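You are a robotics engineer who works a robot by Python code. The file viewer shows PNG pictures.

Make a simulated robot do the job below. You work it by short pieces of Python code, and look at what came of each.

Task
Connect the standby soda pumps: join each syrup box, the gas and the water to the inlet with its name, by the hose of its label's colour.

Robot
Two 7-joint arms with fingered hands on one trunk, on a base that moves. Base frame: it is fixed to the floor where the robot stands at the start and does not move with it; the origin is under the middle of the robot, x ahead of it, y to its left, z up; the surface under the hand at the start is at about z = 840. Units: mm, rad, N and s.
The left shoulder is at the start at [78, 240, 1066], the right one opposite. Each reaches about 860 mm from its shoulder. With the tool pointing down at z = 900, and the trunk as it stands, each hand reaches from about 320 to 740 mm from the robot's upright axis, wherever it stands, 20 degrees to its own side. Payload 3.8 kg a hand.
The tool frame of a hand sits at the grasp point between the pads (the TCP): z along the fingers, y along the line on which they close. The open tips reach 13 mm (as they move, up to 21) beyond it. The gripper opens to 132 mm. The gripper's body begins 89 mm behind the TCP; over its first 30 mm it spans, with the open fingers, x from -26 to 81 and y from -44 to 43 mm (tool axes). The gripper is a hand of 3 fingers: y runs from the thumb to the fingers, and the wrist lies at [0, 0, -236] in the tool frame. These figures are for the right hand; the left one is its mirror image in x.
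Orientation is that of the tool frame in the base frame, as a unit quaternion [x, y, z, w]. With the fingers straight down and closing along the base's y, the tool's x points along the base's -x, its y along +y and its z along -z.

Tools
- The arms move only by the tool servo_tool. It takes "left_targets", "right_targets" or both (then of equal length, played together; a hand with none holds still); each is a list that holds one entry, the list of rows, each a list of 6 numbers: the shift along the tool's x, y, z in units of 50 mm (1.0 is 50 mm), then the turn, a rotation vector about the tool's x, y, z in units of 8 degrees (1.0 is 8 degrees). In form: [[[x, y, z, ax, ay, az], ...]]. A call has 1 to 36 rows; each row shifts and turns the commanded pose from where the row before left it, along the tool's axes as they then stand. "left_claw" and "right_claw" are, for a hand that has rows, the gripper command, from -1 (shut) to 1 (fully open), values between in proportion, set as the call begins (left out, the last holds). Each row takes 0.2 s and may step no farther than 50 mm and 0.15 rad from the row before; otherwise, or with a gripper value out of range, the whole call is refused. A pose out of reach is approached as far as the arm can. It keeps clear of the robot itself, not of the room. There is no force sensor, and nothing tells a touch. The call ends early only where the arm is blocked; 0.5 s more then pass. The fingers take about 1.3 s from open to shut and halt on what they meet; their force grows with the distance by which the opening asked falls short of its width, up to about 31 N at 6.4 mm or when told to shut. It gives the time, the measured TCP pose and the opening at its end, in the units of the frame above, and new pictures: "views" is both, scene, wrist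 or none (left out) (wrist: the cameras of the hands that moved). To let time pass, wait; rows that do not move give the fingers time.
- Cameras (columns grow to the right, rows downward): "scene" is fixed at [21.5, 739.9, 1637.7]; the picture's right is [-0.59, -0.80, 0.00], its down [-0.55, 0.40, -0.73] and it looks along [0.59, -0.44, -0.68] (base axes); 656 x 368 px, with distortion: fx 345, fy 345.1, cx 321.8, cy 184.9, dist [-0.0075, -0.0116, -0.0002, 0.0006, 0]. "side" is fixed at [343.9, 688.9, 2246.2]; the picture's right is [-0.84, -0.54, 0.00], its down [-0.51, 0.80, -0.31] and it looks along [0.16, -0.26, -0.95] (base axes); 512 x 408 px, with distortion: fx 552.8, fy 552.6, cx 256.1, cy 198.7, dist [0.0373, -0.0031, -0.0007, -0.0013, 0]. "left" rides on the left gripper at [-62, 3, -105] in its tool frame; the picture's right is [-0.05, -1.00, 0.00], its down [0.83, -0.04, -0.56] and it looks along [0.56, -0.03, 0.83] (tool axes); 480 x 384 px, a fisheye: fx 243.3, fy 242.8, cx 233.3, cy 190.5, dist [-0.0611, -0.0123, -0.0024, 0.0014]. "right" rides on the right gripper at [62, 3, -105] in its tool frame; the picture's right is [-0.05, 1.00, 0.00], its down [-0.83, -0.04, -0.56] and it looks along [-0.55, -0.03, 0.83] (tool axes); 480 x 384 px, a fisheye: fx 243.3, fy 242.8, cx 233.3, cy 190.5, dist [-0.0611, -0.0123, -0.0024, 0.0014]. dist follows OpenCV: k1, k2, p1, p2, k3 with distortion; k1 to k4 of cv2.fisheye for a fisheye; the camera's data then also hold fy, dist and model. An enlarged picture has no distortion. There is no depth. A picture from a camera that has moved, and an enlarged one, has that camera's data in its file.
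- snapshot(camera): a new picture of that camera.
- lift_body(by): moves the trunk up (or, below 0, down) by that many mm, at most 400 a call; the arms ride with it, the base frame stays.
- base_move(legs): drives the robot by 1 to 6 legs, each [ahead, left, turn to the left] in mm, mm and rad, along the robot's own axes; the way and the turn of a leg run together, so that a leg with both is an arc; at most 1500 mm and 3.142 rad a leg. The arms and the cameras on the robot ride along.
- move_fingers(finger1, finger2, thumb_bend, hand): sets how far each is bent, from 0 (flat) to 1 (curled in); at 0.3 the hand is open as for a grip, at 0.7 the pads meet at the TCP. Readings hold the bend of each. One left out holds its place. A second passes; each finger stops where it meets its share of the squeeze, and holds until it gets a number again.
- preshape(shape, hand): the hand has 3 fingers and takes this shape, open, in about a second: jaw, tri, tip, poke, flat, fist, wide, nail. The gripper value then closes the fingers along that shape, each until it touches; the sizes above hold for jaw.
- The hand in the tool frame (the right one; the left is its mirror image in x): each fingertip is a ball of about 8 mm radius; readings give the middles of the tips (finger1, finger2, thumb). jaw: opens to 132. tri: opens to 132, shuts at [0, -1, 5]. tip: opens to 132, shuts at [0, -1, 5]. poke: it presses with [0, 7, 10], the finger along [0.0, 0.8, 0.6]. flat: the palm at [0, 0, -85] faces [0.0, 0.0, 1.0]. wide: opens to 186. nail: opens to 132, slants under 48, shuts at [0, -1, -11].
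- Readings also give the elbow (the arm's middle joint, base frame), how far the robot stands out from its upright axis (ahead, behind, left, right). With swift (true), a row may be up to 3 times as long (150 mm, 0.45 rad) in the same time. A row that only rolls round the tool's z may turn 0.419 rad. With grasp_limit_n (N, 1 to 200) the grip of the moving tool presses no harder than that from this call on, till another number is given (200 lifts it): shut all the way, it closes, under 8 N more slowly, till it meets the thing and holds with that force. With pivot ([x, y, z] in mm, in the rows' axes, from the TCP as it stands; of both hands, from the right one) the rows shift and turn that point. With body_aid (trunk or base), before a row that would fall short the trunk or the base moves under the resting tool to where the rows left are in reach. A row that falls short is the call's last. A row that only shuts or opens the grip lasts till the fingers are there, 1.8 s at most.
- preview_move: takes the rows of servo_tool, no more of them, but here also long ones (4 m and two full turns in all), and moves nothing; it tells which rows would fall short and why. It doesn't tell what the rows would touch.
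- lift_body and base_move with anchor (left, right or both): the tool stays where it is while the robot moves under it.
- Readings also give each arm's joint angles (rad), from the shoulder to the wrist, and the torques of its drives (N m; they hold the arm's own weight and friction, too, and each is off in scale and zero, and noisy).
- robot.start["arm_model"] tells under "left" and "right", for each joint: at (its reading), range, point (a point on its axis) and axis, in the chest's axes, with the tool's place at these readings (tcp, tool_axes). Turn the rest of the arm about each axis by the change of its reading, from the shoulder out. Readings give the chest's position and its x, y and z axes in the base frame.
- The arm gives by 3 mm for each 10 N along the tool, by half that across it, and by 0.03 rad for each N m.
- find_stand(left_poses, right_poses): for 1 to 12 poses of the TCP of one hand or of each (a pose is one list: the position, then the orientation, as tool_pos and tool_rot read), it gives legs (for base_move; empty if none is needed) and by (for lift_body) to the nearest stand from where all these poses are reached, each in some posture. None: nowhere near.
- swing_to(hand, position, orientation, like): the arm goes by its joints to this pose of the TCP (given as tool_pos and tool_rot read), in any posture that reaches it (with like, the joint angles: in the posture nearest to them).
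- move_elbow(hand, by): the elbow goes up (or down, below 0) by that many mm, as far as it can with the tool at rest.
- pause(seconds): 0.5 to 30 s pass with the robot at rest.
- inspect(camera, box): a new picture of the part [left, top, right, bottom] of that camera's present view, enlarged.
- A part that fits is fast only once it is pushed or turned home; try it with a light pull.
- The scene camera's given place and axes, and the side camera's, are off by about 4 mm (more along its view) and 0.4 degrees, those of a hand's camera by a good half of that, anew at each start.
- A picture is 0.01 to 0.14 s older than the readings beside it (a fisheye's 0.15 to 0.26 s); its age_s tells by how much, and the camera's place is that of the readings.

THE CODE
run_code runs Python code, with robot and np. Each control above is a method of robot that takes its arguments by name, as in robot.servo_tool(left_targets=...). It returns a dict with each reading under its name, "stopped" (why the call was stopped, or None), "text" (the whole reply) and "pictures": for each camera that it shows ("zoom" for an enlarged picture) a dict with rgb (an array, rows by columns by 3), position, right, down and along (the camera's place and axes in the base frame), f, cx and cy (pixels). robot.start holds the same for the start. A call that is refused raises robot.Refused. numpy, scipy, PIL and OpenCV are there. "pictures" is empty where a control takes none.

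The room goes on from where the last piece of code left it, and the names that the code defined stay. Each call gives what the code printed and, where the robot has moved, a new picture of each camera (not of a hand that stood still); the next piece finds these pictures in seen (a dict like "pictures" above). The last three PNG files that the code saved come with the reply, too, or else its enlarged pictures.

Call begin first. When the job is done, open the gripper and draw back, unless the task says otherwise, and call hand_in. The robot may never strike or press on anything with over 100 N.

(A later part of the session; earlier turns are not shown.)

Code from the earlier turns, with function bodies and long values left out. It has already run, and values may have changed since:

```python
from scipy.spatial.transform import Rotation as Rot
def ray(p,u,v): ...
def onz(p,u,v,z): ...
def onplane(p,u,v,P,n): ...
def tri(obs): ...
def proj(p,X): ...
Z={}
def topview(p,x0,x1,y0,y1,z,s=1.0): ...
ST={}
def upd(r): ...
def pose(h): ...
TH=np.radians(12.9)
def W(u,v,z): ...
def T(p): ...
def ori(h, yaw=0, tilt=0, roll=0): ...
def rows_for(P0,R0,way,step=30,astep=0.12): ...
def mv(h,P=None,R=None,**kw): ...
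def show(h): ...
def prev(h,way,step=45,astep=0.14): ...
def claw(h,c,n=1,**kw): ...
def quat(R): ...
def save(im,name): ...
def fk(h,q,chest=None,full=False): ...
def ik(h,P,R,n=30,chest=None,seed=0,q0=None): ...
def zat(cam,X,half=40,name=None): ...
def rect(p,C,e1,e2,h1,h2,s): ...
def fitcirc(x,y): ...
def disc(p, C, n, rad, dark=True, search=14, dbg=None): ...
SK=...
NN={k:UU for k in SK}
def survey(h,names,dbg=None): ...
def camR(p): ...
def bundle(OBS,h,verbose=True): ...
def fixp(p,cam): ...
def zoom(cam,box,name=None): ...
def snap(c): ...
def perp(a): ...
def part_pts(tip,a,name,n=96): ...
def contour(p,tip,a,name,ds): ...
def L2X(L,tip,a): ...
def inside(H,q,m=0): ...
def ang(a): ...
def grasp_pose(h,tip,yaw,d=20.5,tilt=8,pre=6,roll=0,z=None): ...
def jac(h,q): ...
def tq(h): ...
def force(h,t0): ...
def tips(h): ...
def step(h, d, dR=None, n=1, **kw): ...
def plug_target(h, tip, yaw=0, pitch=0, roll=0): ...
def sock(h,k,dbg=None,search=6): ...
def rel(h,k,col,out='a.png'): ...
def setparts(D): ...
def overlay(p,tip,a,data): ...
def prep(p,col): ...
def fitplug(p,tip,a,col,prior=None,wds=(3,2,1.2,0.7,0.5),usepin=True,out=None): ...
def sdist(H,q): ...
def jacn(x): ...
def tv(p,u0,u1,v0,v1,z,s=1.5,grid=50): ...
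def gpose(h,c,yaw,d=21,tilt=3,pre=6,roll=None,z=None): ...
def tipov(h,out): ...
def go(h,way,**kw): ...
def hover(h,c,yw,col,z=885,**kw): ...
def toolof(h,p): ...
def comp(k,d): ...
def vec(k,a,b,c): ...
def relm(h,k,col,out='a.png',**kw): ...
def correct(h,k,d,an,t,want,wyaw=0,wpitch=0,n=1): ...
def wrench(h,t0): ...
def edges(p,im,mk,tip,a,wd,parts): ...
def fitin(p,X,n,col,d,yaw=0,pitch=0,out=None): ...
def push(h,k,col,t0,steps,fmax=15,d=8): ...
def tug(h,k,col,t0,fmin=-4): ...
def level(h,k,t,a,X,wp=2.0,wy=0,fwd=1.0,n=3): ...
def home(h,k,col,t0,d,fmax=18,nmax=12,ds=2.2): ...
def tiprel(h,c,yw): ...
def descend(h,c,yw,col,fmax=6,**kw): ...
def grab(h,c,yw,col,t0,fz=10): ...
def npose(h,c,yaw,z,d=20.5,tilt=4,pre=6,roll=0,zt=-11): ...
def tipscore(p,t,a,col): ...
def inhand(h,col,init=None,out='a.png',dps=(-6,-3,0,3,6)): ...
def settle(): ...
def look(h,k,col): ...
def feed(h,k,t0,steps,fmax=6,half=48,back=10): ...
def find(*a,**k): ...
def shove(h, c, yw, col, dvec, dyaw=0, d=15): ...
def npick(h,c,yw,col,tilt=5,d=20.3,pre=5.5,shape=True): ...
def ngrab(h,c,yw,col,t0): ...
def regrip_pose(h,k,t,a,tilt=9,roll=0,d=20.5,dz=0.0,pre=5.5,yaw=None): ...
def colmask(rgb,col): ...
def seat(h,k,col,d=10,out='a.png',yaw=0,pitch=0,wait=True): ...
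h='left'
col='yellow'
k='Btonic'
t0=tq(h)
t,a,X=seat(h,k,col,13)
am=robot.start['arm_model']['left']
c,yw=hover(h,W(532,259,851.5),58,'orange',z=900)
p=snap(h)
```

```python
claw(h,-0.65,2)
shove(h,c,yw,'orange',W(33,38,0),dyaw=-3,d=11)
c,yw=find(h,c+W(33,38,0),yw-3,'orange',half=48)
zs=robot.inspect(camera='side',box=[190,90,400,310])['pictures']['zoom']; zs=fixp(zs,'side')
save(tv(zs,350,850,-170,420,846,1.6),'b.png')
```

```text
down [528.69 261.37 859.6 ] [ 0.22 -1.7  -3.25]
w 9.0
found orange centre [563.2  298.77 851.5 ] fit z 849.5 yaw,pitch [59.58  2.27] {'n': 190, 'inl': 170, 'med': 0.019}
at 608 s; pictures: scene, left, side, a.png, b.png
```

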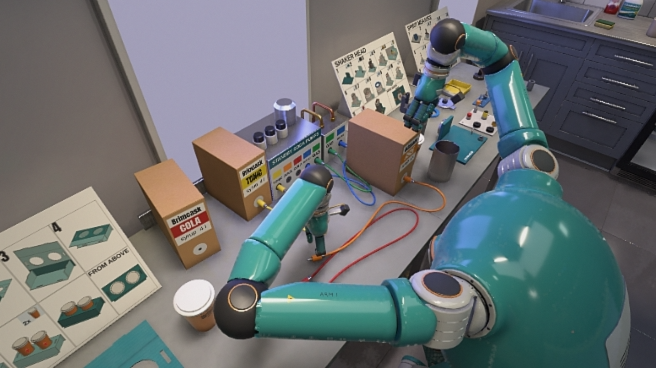

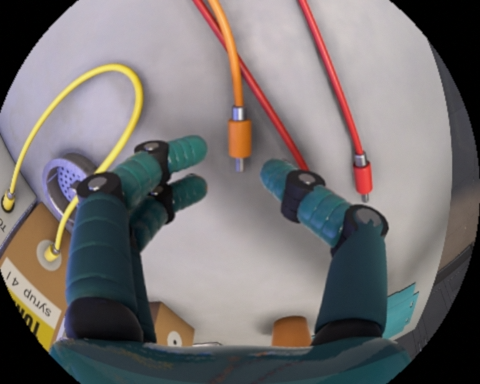

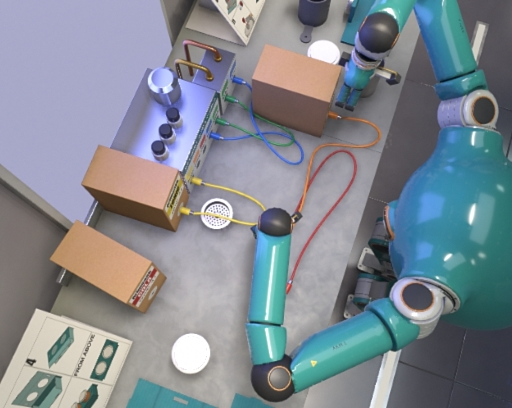

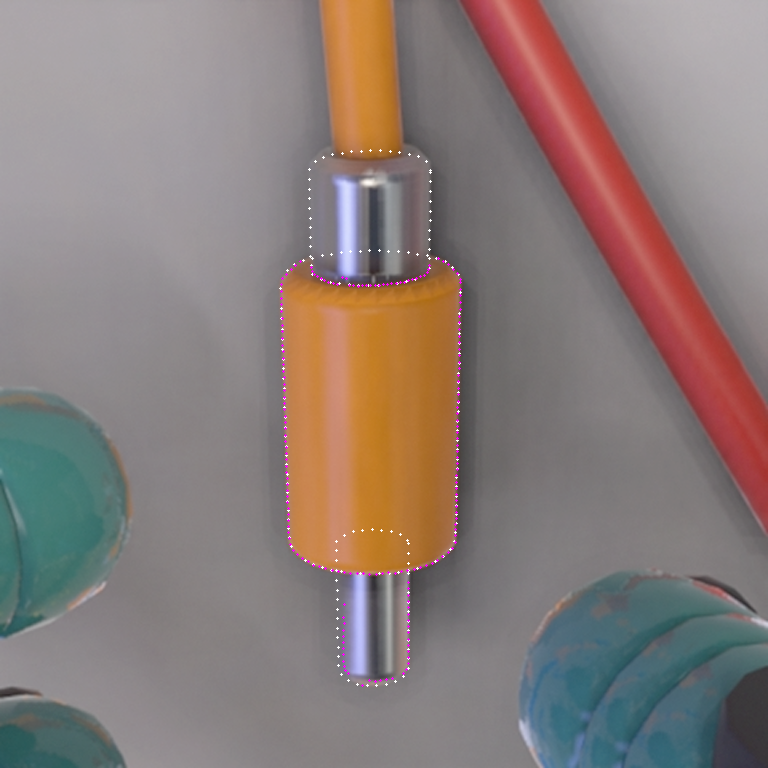

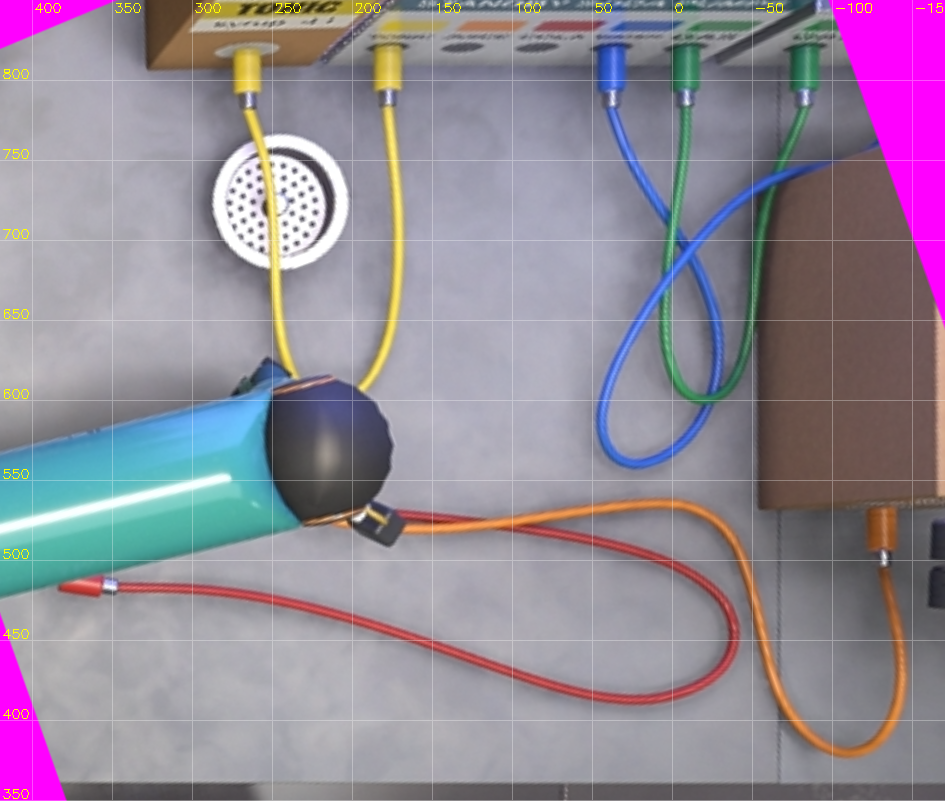

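```python
shove(h,c,yw,'orange',W(34,18,0),dyaw=-8,d=13)
c,yw=find(h,c+W(34,18,0),yw-6,'orange',half=60)
```

```text
down [562.78 297.77 854.6 ] [ 0.45 -0.41 -1.59]
w 13.3
found orange centre [592.45 304.83 851.5 ] fit z 850.3 yaw,pitch [50.6  4.3] {'n': 198, 'inl': 183, 'med': 0.022}
at 619 s; pictures: scene, left, side, a.png
```

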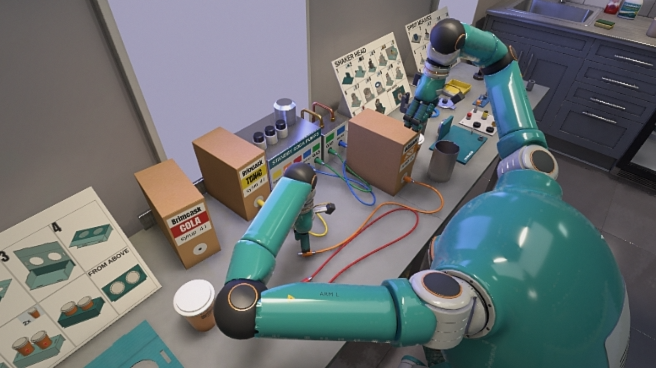

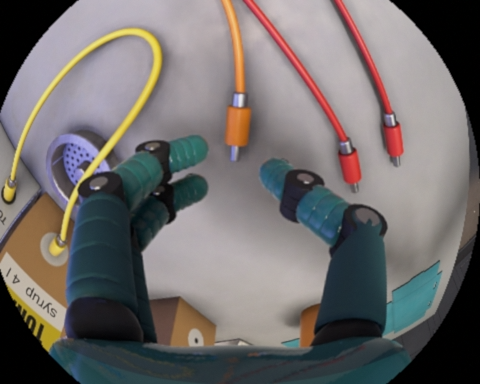

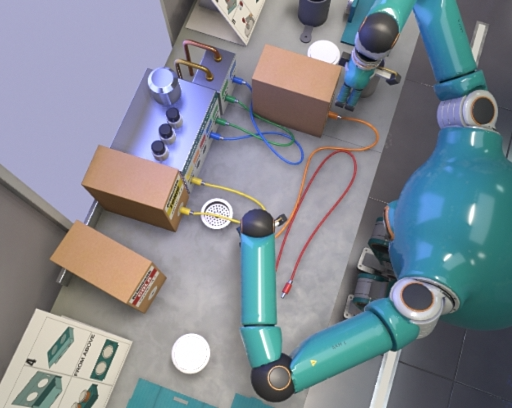

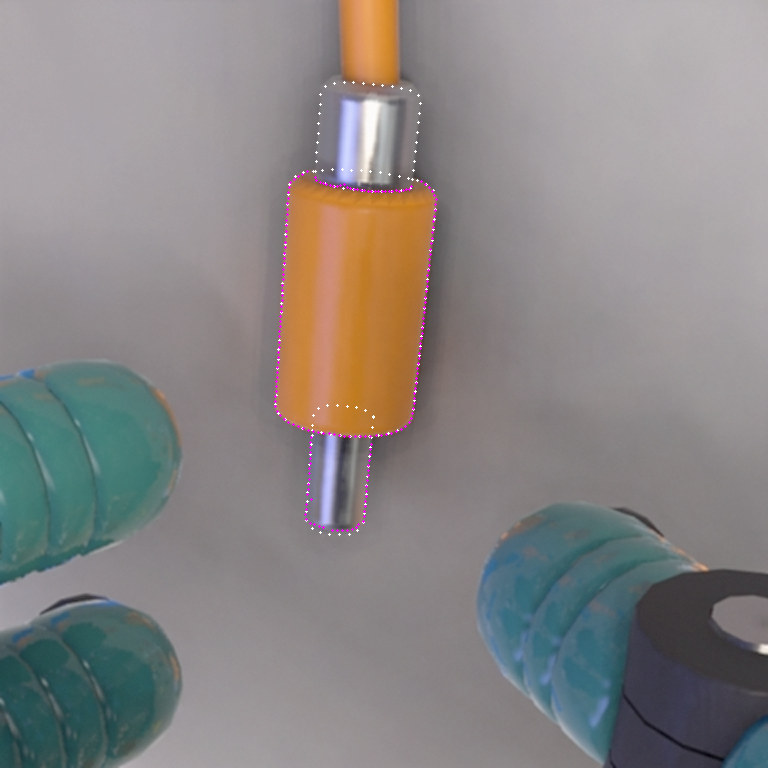

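```python
step(h,[0,0,25])
r=upd(robot.base_move(legs=[[0,-90,0]])); print(r['stopped'],{k_:v for k_,v in r.items() if 'base' in k_})
P,R=npose(h,c,yw,905,tilt=5); mv(h,P,R,step=20)
c,yw=find(h,c,yw,'orange',half=55,z=849.5)
c,yw,t0=npick(h,c,yw,'orange',tilt=6,d=19.3)
```

```text
None {}
left uvz [588.81 300.33 892.3 ] zaxis [ 0.06  0.06 -1.  ] w 26.4 q [ 1.78  1.48 -1.12  2.14  1.66 -1.6   0.3 ] elb [ 413.79  535.95 1122.1 ]
found orange centre [592.89 306.02 849.5 ] fit z 851.4 yaw,pitch [50.66  4.55] {'n': 196, 'inl': 186, 'med': 0.027}
found orange centre [591.14 305.06 849.5 ] fit z 849.2 yaw,pitch [50.55  4.66] {'n': 196, 'inl': 187, 'med': 0.026}
found orange centre [594.17 307.38 849.5 ] fit z 852.2 yaw,pitch [50.55  4.43] {'n': 192, 'inl': 179, 'med': 0.019}
tips rel. body centre (along,left,up) [[-24.3, -19.1, 9.2], [-1.0, -21.8, 10.9], [-8.7, 20.9, 11.1]]
down [591.61 303.59 838.  ] [849.22 849.71 850.05] [-0.04  1.08 -5.26]
found orange centre [592.34 306.39 849.5 ] fit z 849.7 yaw,pitch [50.69  4.46] {'n': 192, 'inl': 180, 'med': 0.028}
tips rel. body centre (along,left,up) [[-17.9, -19.0, -1.7], [5.8, -22.6, -1.3], [-1.9, 20.1, -1.0]]
at 633 s; pictures: scene, right, left, side, a.png, c.png
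```

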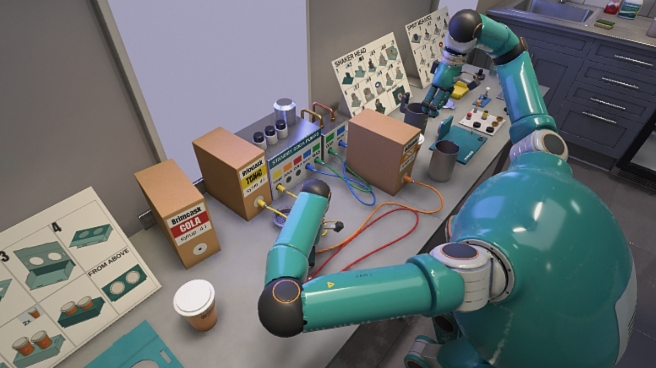

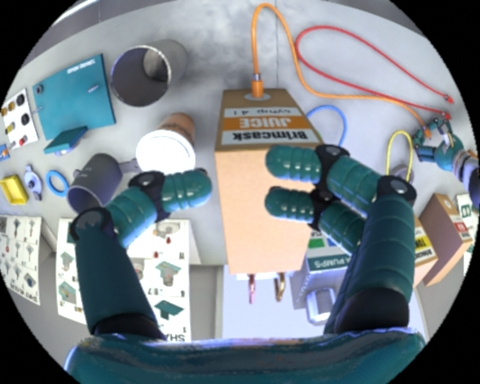

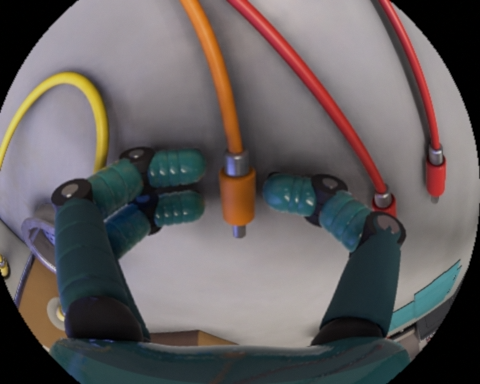

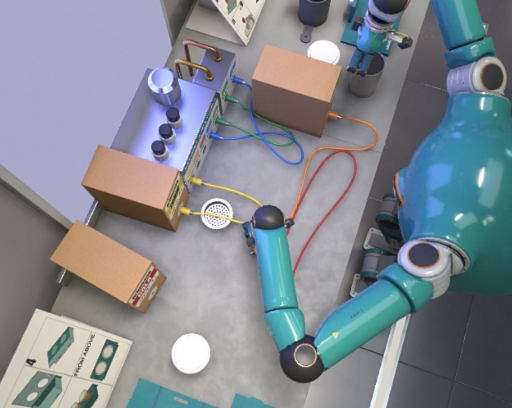

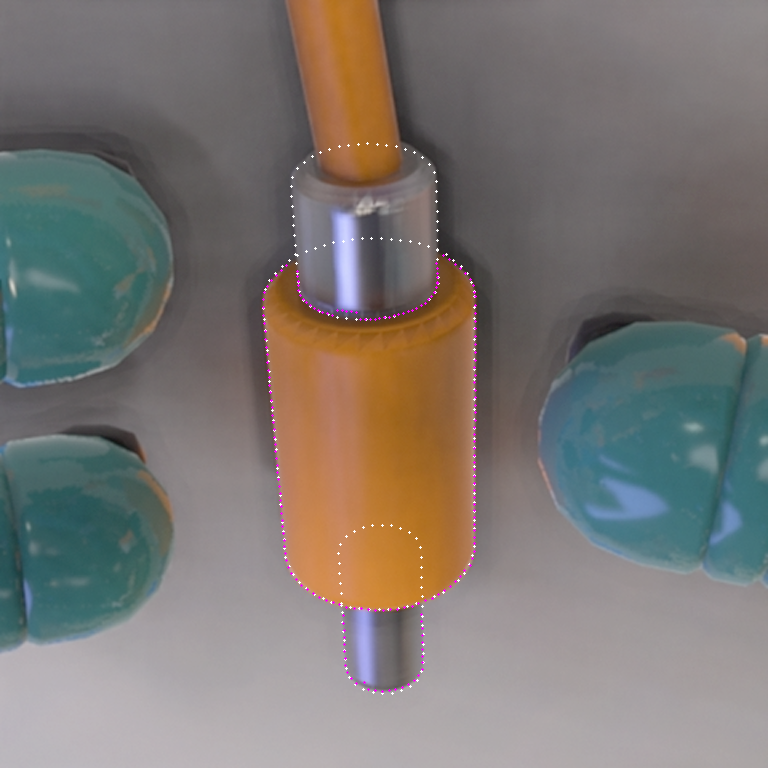

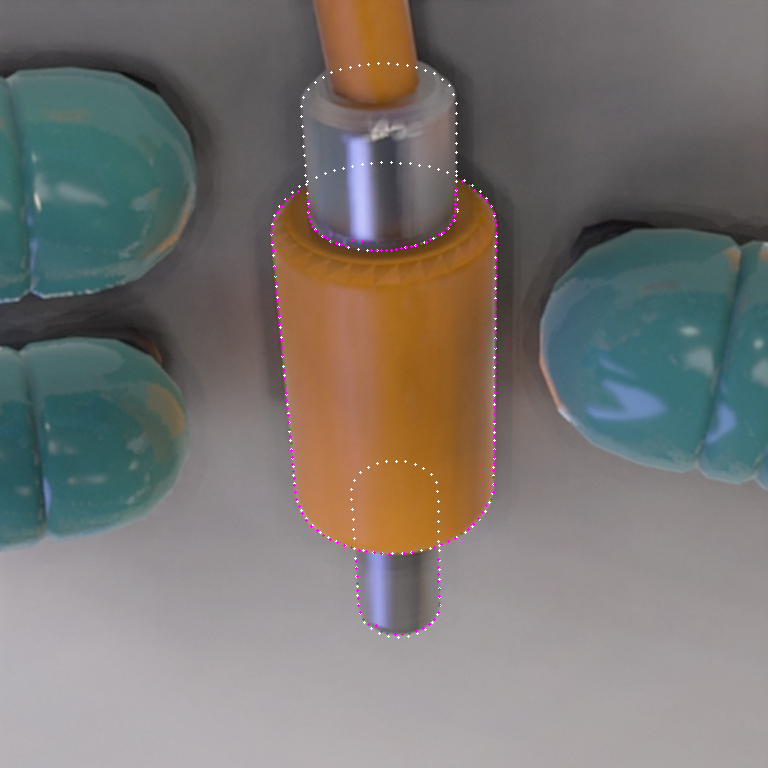

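```python
a=Rot.from_euler('z',TH+np.radians(yw)).apply([1,0,0])
step(h,-a*1.6+[0,0,1.5]); step(h,[0,0,-1.5]); print(force(h,t0),T(pose(h)[0]))
col='orange'; ngrab(h,c,yw,col,t0)
```

```text
[-1.08 -0.55 -7.56] [589.64 303.52 838.2 ]
12.1 [[-12.3, 12.9, -13.2], [12.2, 12.6, -11.0], [0.1, -15.2, -12.9]] [-1.07  1.15 -2.67]
tip tool [ 32.33  -3.11 -11.35] yaw,pitch tool [-6.72  1.53] | world [608.45 326.76 872.41] [51.73  4.39] {'n': 160, 'inl': 138, 'med': 0.045} w 10.0 [(128, 5.0), (128, 4.9), (130, 4.8), (132, 4.1), (104, 2.6)]
[[-12.3, 12.3, -11.4], [12.2, 12.6, -11.0], [0.2, -14.9, -12.2]]
at 638 s; pictures: scene, left, side, a.png
```

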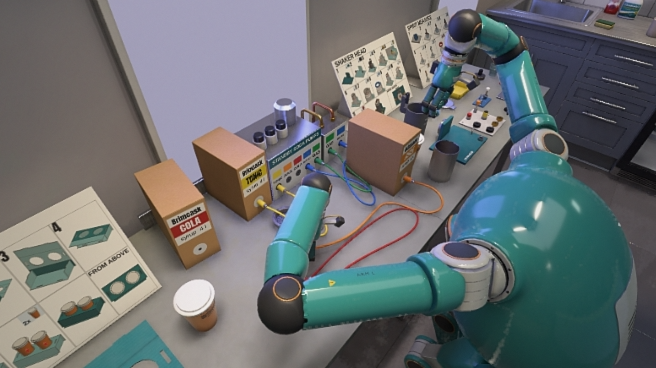

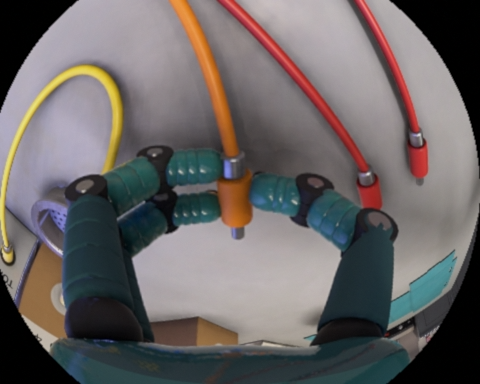

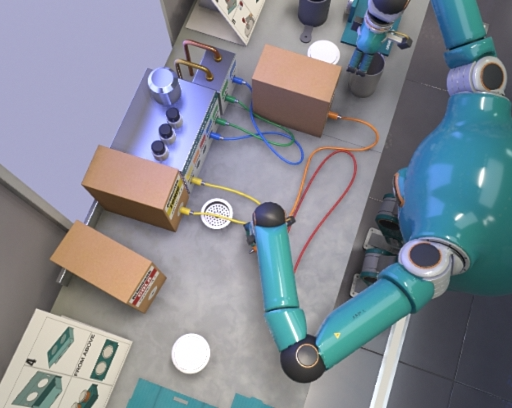

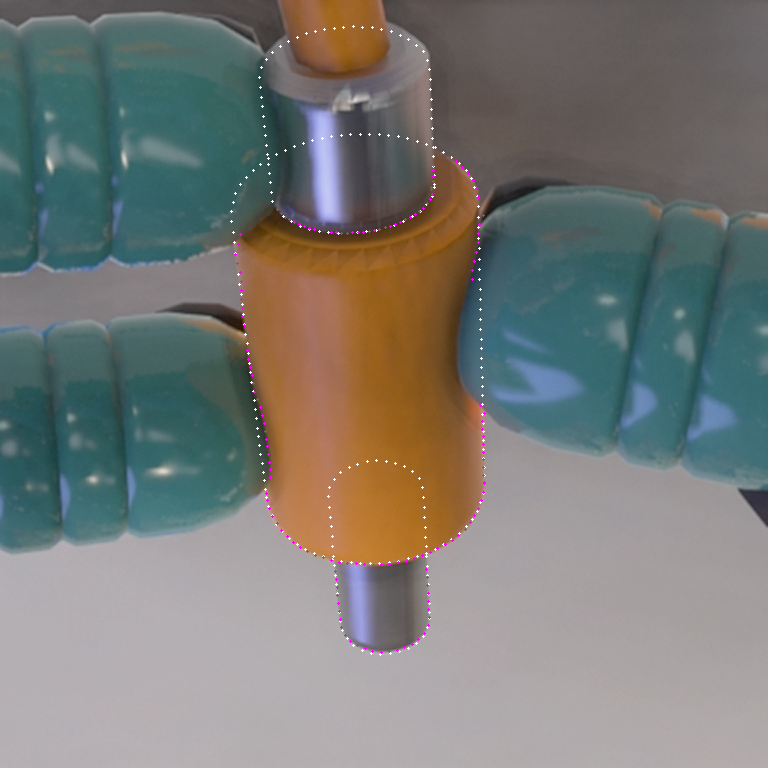

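```python
k='juice'; SK[k]=W(813.3,150.5,890.6); SK['cola']=W(813.3,105.3,890.6)
P1,R1=plug_target(h,SK[k]+vec(k,-35,-2,16),0,4,23)
go(h,[(W(595,290,905),ori(h,42,5,0)),(W(620,235,920),ori(h,28,4,3)),(W(670,175,920),ori(h,10,4,12)),(P1,R1)],step=15,astep=0.08)
d,an,t,X,f=look(h,k,col)
```

```text
left uvz [746.22 152.66 893.4 ] zaxis [ 0.09  0.39 -0.92] w 10.4 q [ 2.12  0.64 -1.47  1.22  1.46 -1.79 -0.67] elb [ 548.15  300.2  1127.2 ]
tip tool [ 32.3   -2.83 -10.73] yaw,pitch tool [-6.01  2.96] | world [779.14 146.71 905.62] [-0.19  2.49] {'n': 160, 'inl': 135, 'med': 0.048} w 10.4 [(118, 3.4), (123, 3.2), (124, 3.1), (124, 3.1), (128, 1.9)]
  socket juice [814.3  150.13 889.63] r 12.11 n 109 | tip-socket [-35.16  -3.43  15.99] yaw,pitch [-0.19  2.49]
at 643 s; pictures: scene, left, side, b.png, a.png
```

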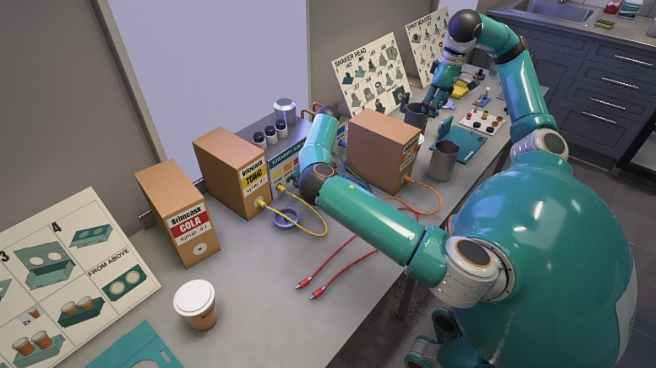

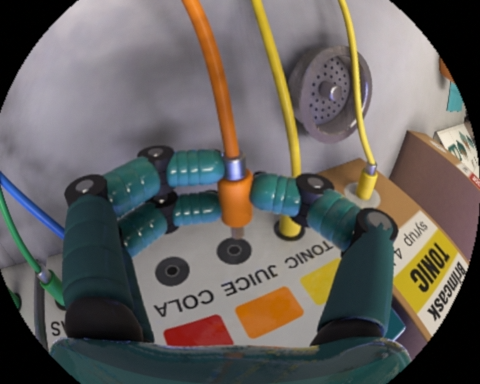

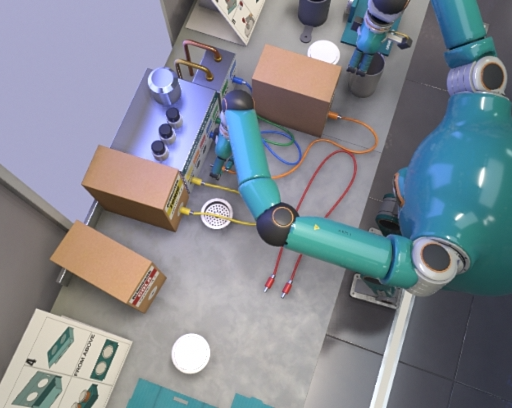

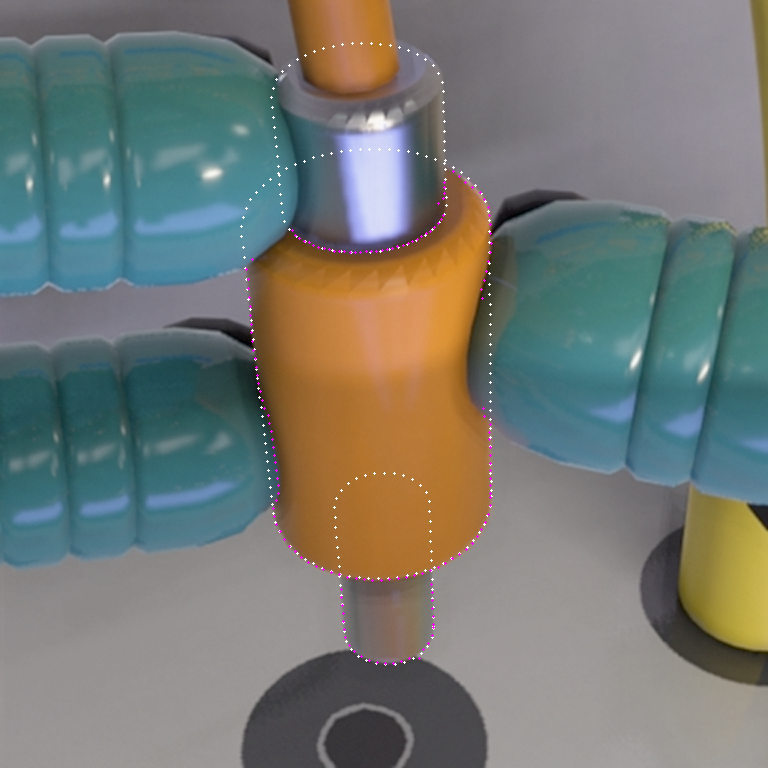

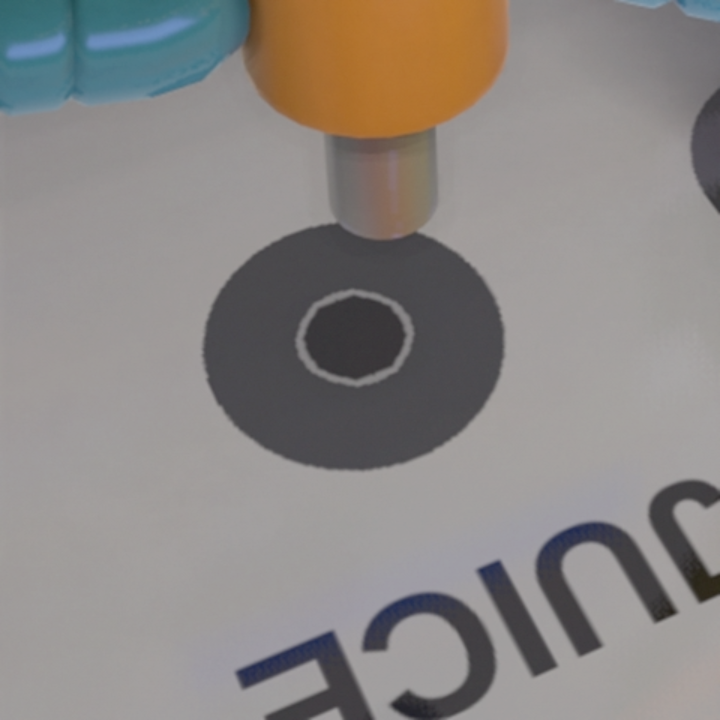

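```python
SK[k]=X.copy()
correct(h,k,d,an,t,(-9,0,0.0),wyaw=0,wpitch=3.5,n=4)
d,an,t,X,f=look(h,k,col); SK[k]=X.copy()
correct(h,k,d,an,t,(-3,0,0.0),wyaw=0,wpitch=3.5,n=2)
d,an,t,X,f=look(h,k,col); t0=tq(h)
```

```text
tip tool [ 32.68  -2.91 -10.59] yaw,pitch tool [-6.08  2.42] | world [806.08 151.26 889.79] [0.05 3.94] {'n': 156, 'inl': 133, 'med': 0.041} w 10.4 [(132, 4.1), (133, 4.0), (134, 3.9), (133, 3.8), (99, 2.2)]
  socket juice [813.14 150.62 889.82] r 12.33 n 107 | tip-socket [-7.06  0.63 -0.03] yaw,pitch [0.05 3.94]
tip tool [ 32.38  -2.87 -10.74] yaw,pitch tool [-6.11  2.84] | world [809.41 150.7  891.61] [0.27 3.61] {'n': 154, 'inl': 129, 'med': 0.055} w 10.2 [(127, 3.8), (130, 3.8), (133, 3.6), (133, 3.6), (94, 2.1)]
  socket juice [813.52 149.89 891.5 ] r 12.16 n 104 | tip-socket [-4.11  0.81  0.11] yaw,pitch [0.27 3.61]
at 646 s; pictures: scene, left, side, b.png, a.png
```

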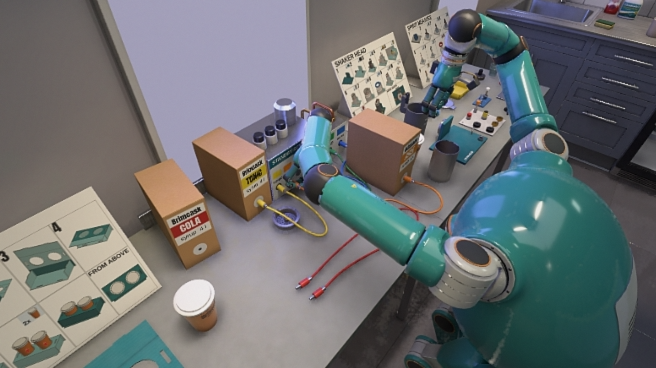

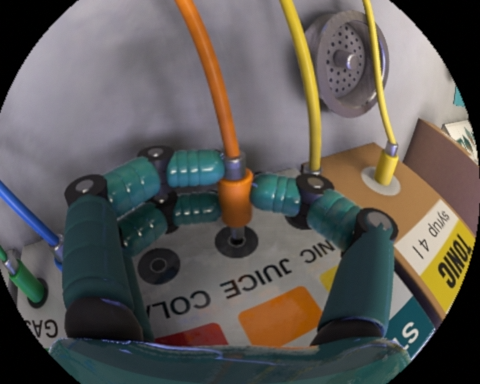

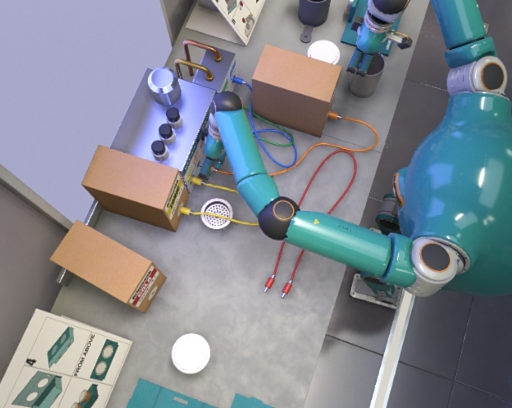

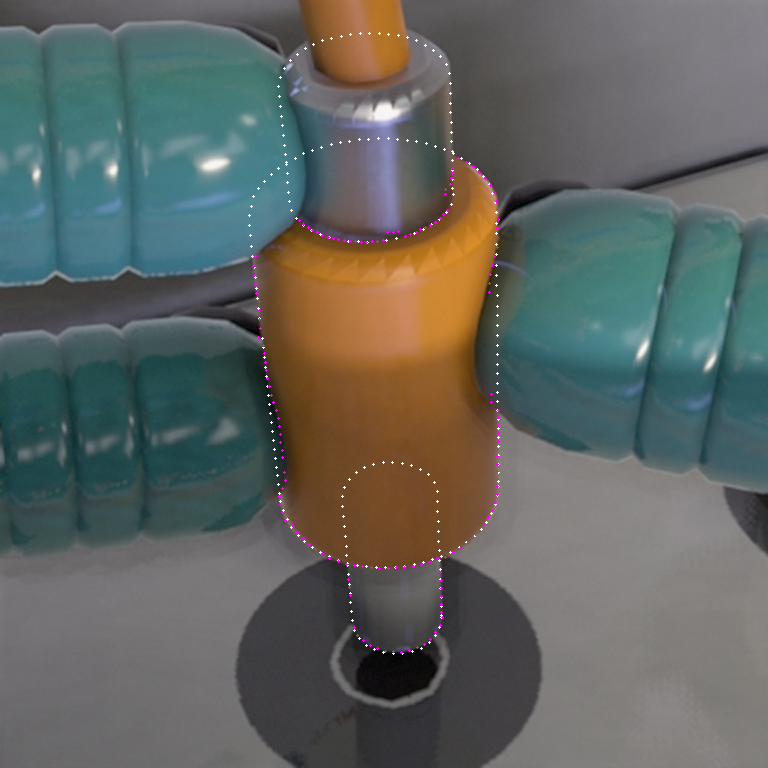

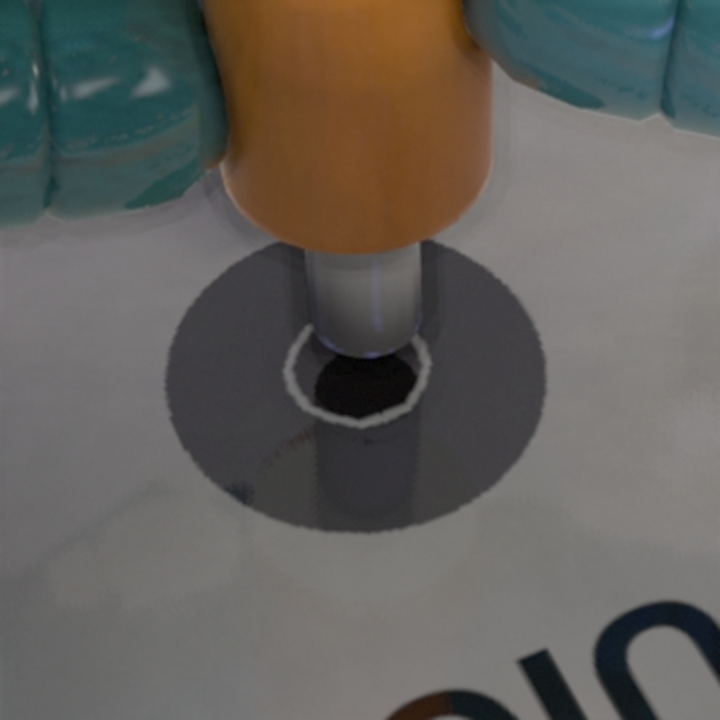

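```python
SK[k]=X.copy()
step(h,vec(k,1.8,-0.8,0.0)); t0=tq(h)
F=feed(h,k,t0,[(2,0,0),(2,0,0),(2,0,0.1),(2,0,0.1),(1.5,0,0.1),(1.2,0,0.1)],fmax=4.5)
t,a,X=seat(h,k,col,7,pitch=3)
```

```text
[781.21 156.75 877.6 ] F [ 0.87  0.49 -0.44] w 9.4
[784.97 156.61 876.9 ] F [ 1.4   1.54 -0.39] w 9.4
[786.11 156.65 877.9 ] F [ 2.84  1.13 -0.37] w 9.4
[786.53 156.66 878.1 ] F [ 3.88  1.11 -0.39] w 9.5
[788.17 155.77 879.1 ] F [2.89 0.87 0.26] w 9.5
[788.58 155.78 879.2 ] F [ 3.67  1.1  -0.07] w 9.5
seat juice X [812.67 151.16 889.97] (12.31, 79) DEPTH,yaw,pitch,off [ 7.16 -0.3   4.83  0.05  0.06] {'n': 133, 'inl': 110} [(7.2, 4.8, 110), (7.2, 4.9, 110), (7.1, 4.8, 110), (7.1, 4.8, 110), (7.2, 4.8, 110), (7.1, 4.8, 110)]
   fingertips rel. body centre (in,left,up) [[-18.4, -9.1, -5.4], [5.3, -11.2, -5.9], [-3.9, 13.8, 7.0]]
at 651 s; pictures: scene, left, side, a.png
```

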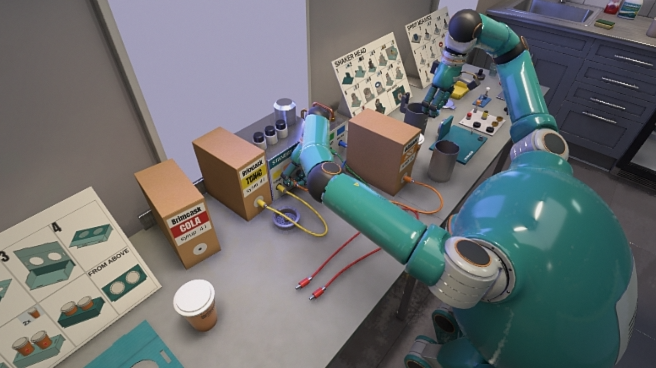

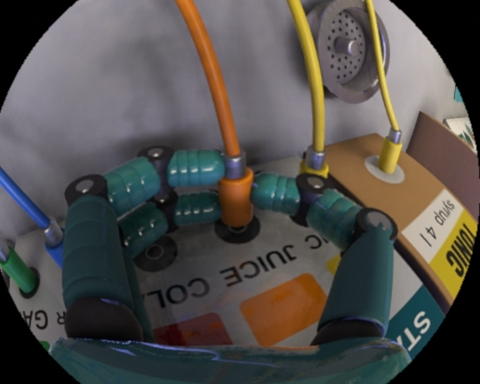

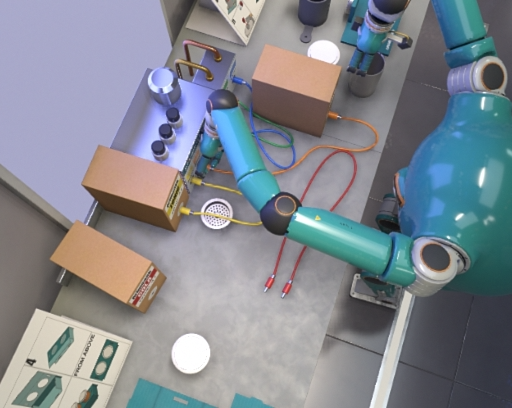

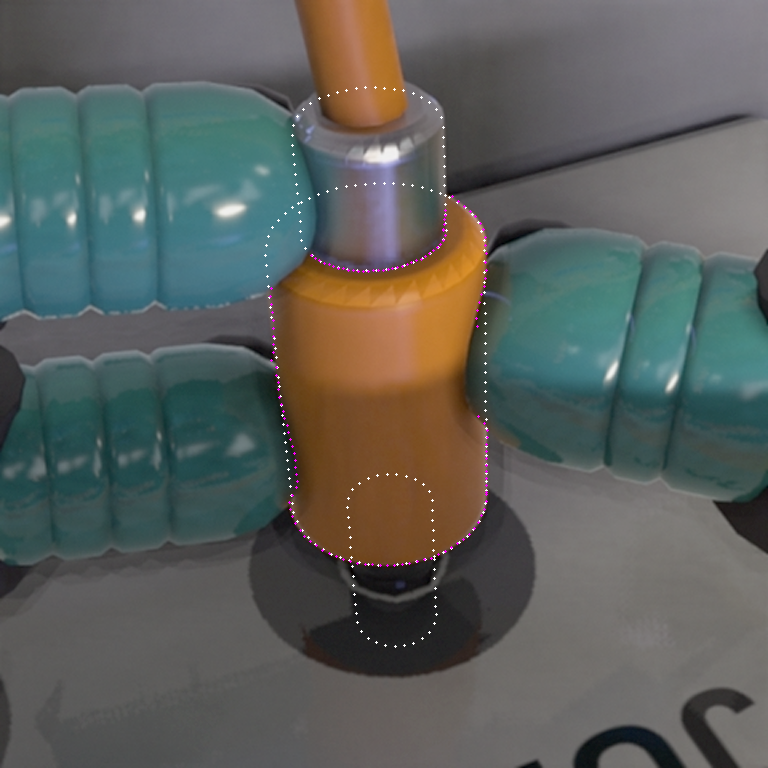

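```python
claw(h,-0.66,3,grasp_limit_n=200)
t,a,X=seat(h,k,col,7,pitch=4,out='b.png')
P,R=toolof(h,Z['q']); rv=R[:,1]*np.radians(8); piv=P-11.5*R[:,2]
cc=t-34.7*a; want=cc+R[:,1]*1.3
dP=Rot.from_rotvec(rv).apply(P-piv)+want-P; print(comp(k,dP))
step(h,dP,rv,n=3)
t,a,X=seat(h,k,col,7,pitch=4)
```

```text
seat juice X [812.54 152.66 889.43] (12.33, 88) DEPTH,yaw,pitch,off [ 6.76 -0.32  3.85 -0.12  0.2 ] {'n': 163, 'inl': 162} [(6.7, 3.8, 162), (6.8, 3.8, 162), (6.8, 3.8, 161), (6.8, 3.8, 162), (6.8, 3.8, 162), (6.7, 3.8, 163)]
   fingertips rel. body centre (in,left,up) [[-17.4, -15.7, -10.0], [6.6, -18.0, -7.5], [-1.8, 19.8, 7.9]]
[-2.68 -2.37 -0.02]
seat juice X [812.18 152.21 890.39] (12.35, 88) DEPTH,yaw,pitch,off [ 7.13 -0.57  4.25 -0.13  0.11] {'n': 160, 'inl': 149} [(7.1, 4.3, 149), (7.1, 4.3, 149), (7.1, 4.2, 149), (7.1, 4.3, 149), (7.1, 4.3, 149), (7.1, 4.3, 149)]
   fingertips rel. body centre (in,left,up) [[-20.4, -17.3, -11.5], [3.0, -20.8, -5.8], [-5.4, 17.6, 8.1]]
at 655 s; pictures: scene, left, side, b.png, a.png
```

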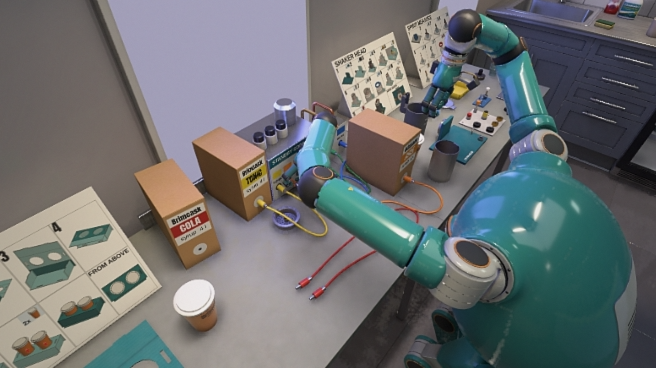

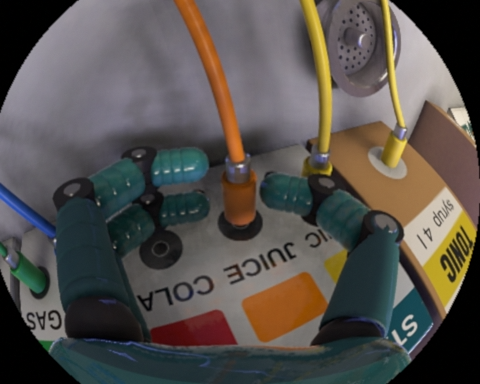

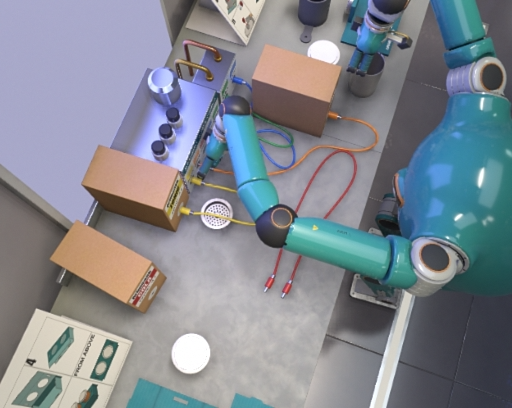

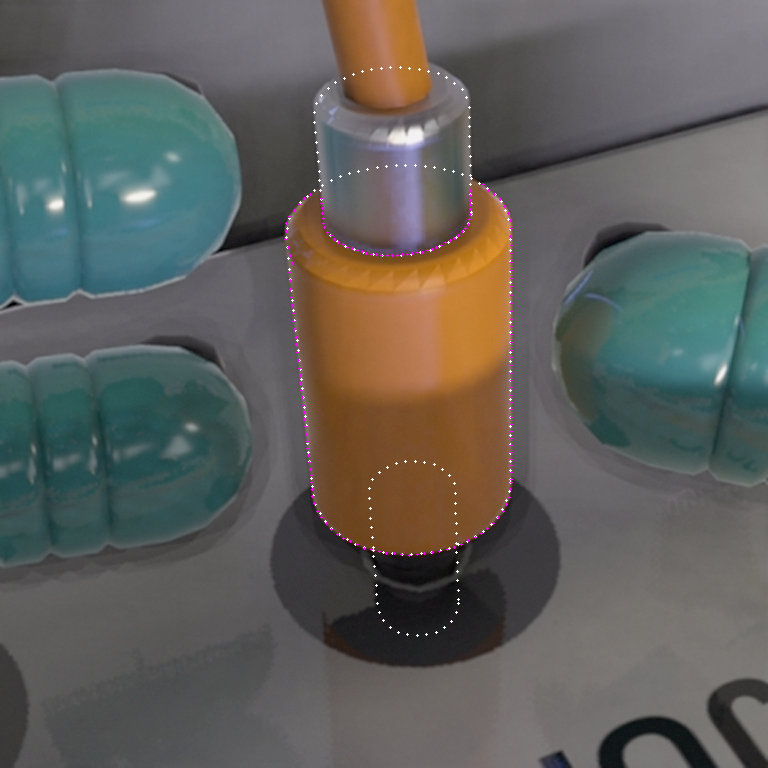

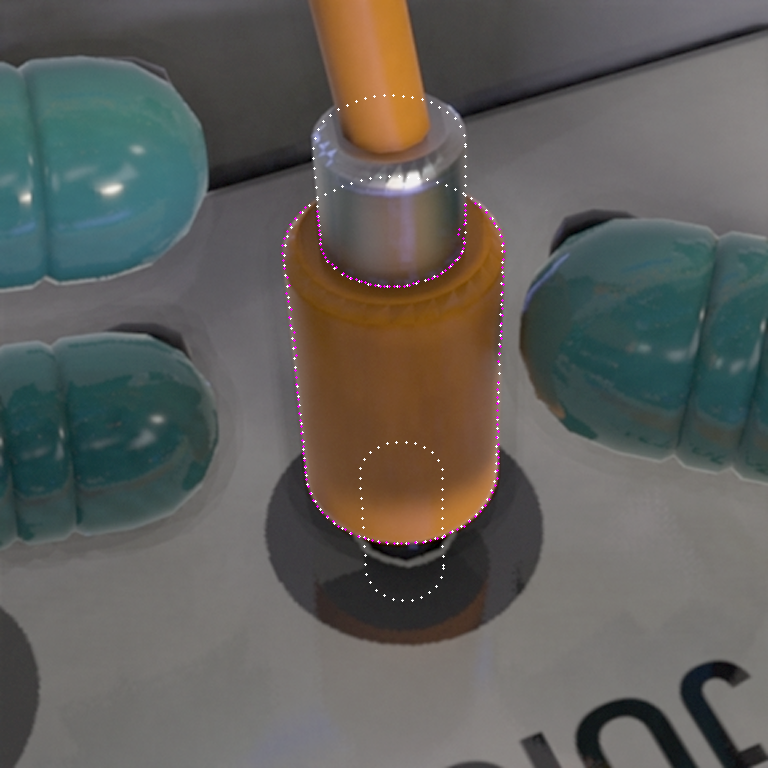

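```python
P,R=pose(h); step(h,-R[:,1]*0.6)
t0=tq(h); claw(h,-1,3,grasp_limit_n=200); print(ST['left_gripper_width'],comp(k,W(*force(h,t0))))
t,a,X=seat(h,k,col,7,pitch=4,out='b.png')
level(h,k,t,a,X,wp=2.0,fwd=1.0); print(comp(k,W(*force(h,t0))))
t,a,X=home(h,k,col,t0,13,fmax=15,nmax=9)
```

```text
7.3 [0.1  0.12 0.1 ]
seat juice X [813.32 149.8  889.66] (12.22, 73) DEPTH,yaw,pitch,off [ 7.36 -1.54  3.91  0.12  0.02] {'n': 112, 'inl': 98} [(7.4, 3.9, 98), (7.4, 3.9, 98), (7.4, 3.9, 98), (7.4, 3.9, 98), (7.4, 3.9, 98), (7.4, 3.9, 97)]
   fingertips rel. body centre (in,left,up) [[-19.2, -6.7, -7.4], [3.7, -10.8, -4.2], [-6.1, 12.8, 5.9]]
level [ 0.48 -0.65  0.81] [-1.54  3.91]
[ 0.91 -0.72  0.54]
[789.05 154.24 879.3 ] F [ 4.31 -0.57  0.35] w 7.0
[791.58 153.66 879.4 ] F [6.4  0.3  0.71] w 7.0
[790.69 153.35 878.8 ] F [ 8.56 -0.04  0.43] w 7.0
[795.63 153.86 878.6 ] F [ 6.84 -0.57  0.79] w 7.0
[795.97 153.57 879.1 ] F [ 8.03 -0.34  0.49] w 7.0
[796.19 153.63 879.  ] F [11.46 -0.57  0.75] w 7.0
[796.41 153.68 879.  ] F [15.29 -0.69  1.25] w 7.0
seat juice X [813.82 150.41 889.8 ] (12.16, 51) DEPTH,yaw,pitch,off [14.51  0.13  1.52  0.02  0.05] {'n': 116, 'inl': 91} [(14.5, 1.5, 92), (14.5, 1.5, 91), (14.5, 1.5, 91), (14.5, 1.5, 92), (14.5, 1.5, 91), (14.5, 1.5, 92)]
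   fingertips rel. body centre (in,left,up) [[-18.7, -7.1, -6.6], [4.9, -12.0, -2.1], [-5.9, 12.5, 6.4]]
at 662 s; pictures: scene, left, side, b.png, a.png
```

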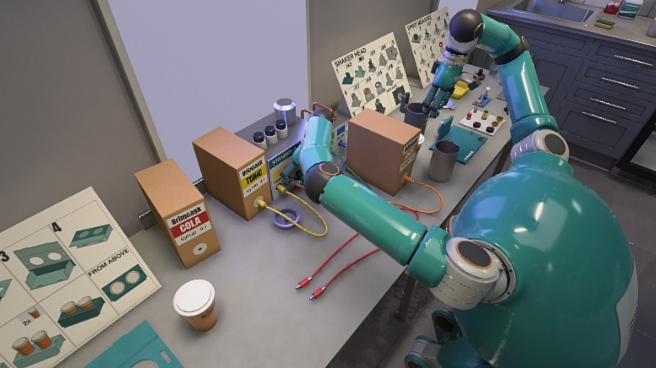

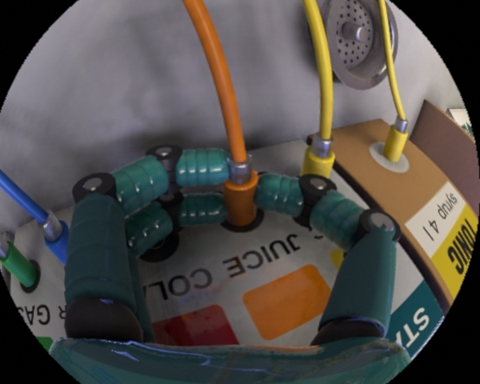

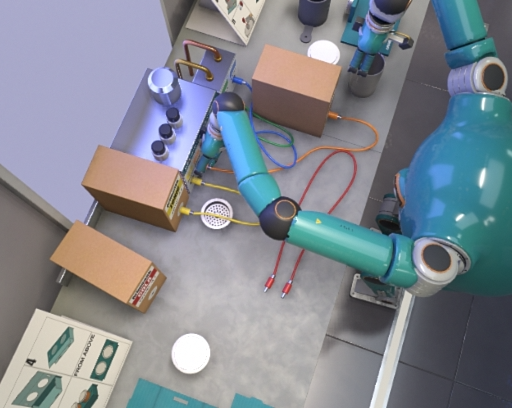

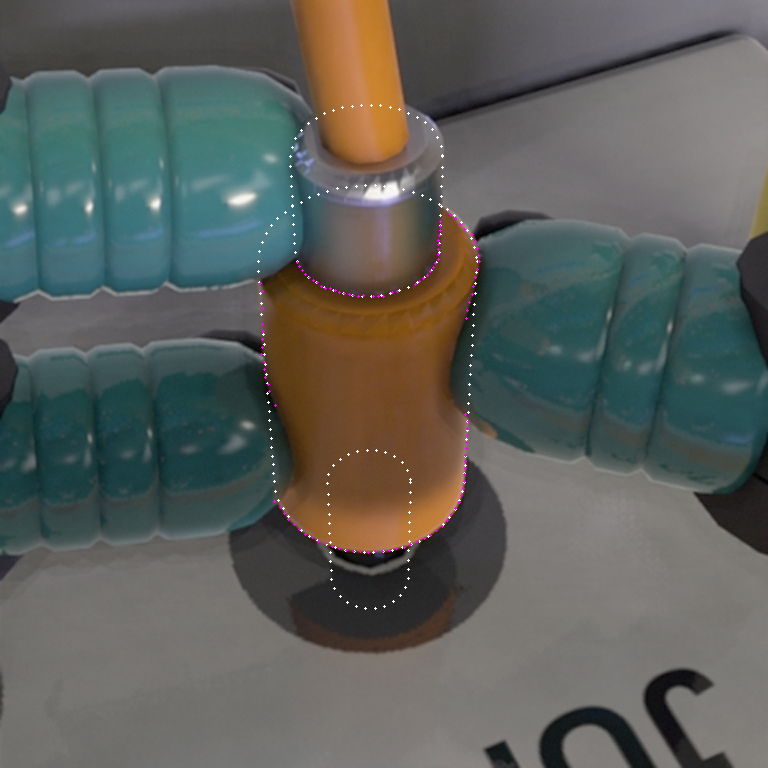

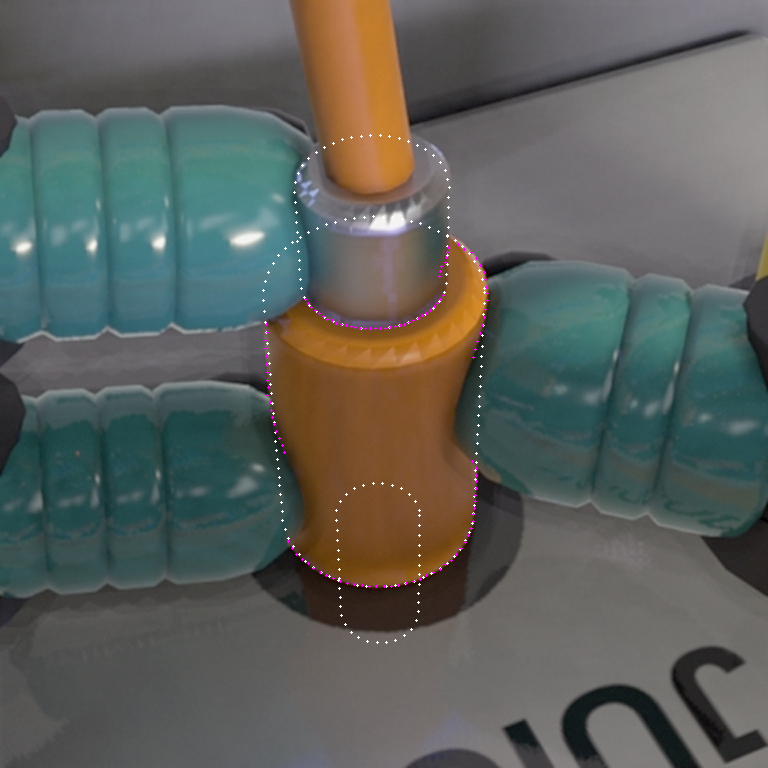

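```python
tug(h,k,col,t0)
P,R=pose(h); step(h,-R[:,2]*42,n=2)
t,a,X=seat(h,k,col,13)
o=sock(h,'cola'); print('cola',T(o[0]),o[1]['r'],o[1]['n'])
```

```text
tug [796.21 153.72 879.  ] [ 9.73 -0.36  0.68]
  tug [795.92 153.79 878.9 ] [4.98 0.03 0.78]
  tug [795.73 153.84 879.  ] [1.16 0.15 0.67]
  tug [795.53 153.88 879.  ] [-1.81  0.72  0.27]
  tug [795.08 153.27 879.3 ] [-4.86  1.01  0.33]
seat juice X [813.57 151.31 890.91] (12.19, 56) DEPTH,yaw,pitch,off [14.35 -0.29  1.28  0.1   0.06] {'n': 118, 'inl': 99} [(14.4, 1.3, 99), (14.4, 1.3, 99), (14.4, 1.3, 99), (14.4, 1.3, 99), (14.4, 1.3, 99), (14.4, 1.3, 99)]
   fingertips rel. body centre (in,left,up) [[-19.8, -6.9, -6.2], [3.1, -11.2, -2.9], [-6.7, 13.4, 5.9]]
seat juice X [813.64 151.   889.49] (12.19, 89) DEPTH,yaw,pitch,off [14.35 -0.25  1.94 -0.02  0.07] {'n': 158, 'inl': 149} [(14.3, 1.9, 148), (14.4, 2.0, 148), (14.4, 2.0, 149), (14.4, 2.0, 148), (14.4, 2.0, 147), (14.4, 1.9, 147)]
   fingertips rel. body centre (in,left,up) [[-29.4, -34.7, 25.7], [-6.4, -37.6, 30.1], [-15.2, 0.6, 45.6]]
cola [810.95 105.2  892.59] 12.47281858198288 31
at 668 s; pictures: scene, left, side, b.png, a.png
```

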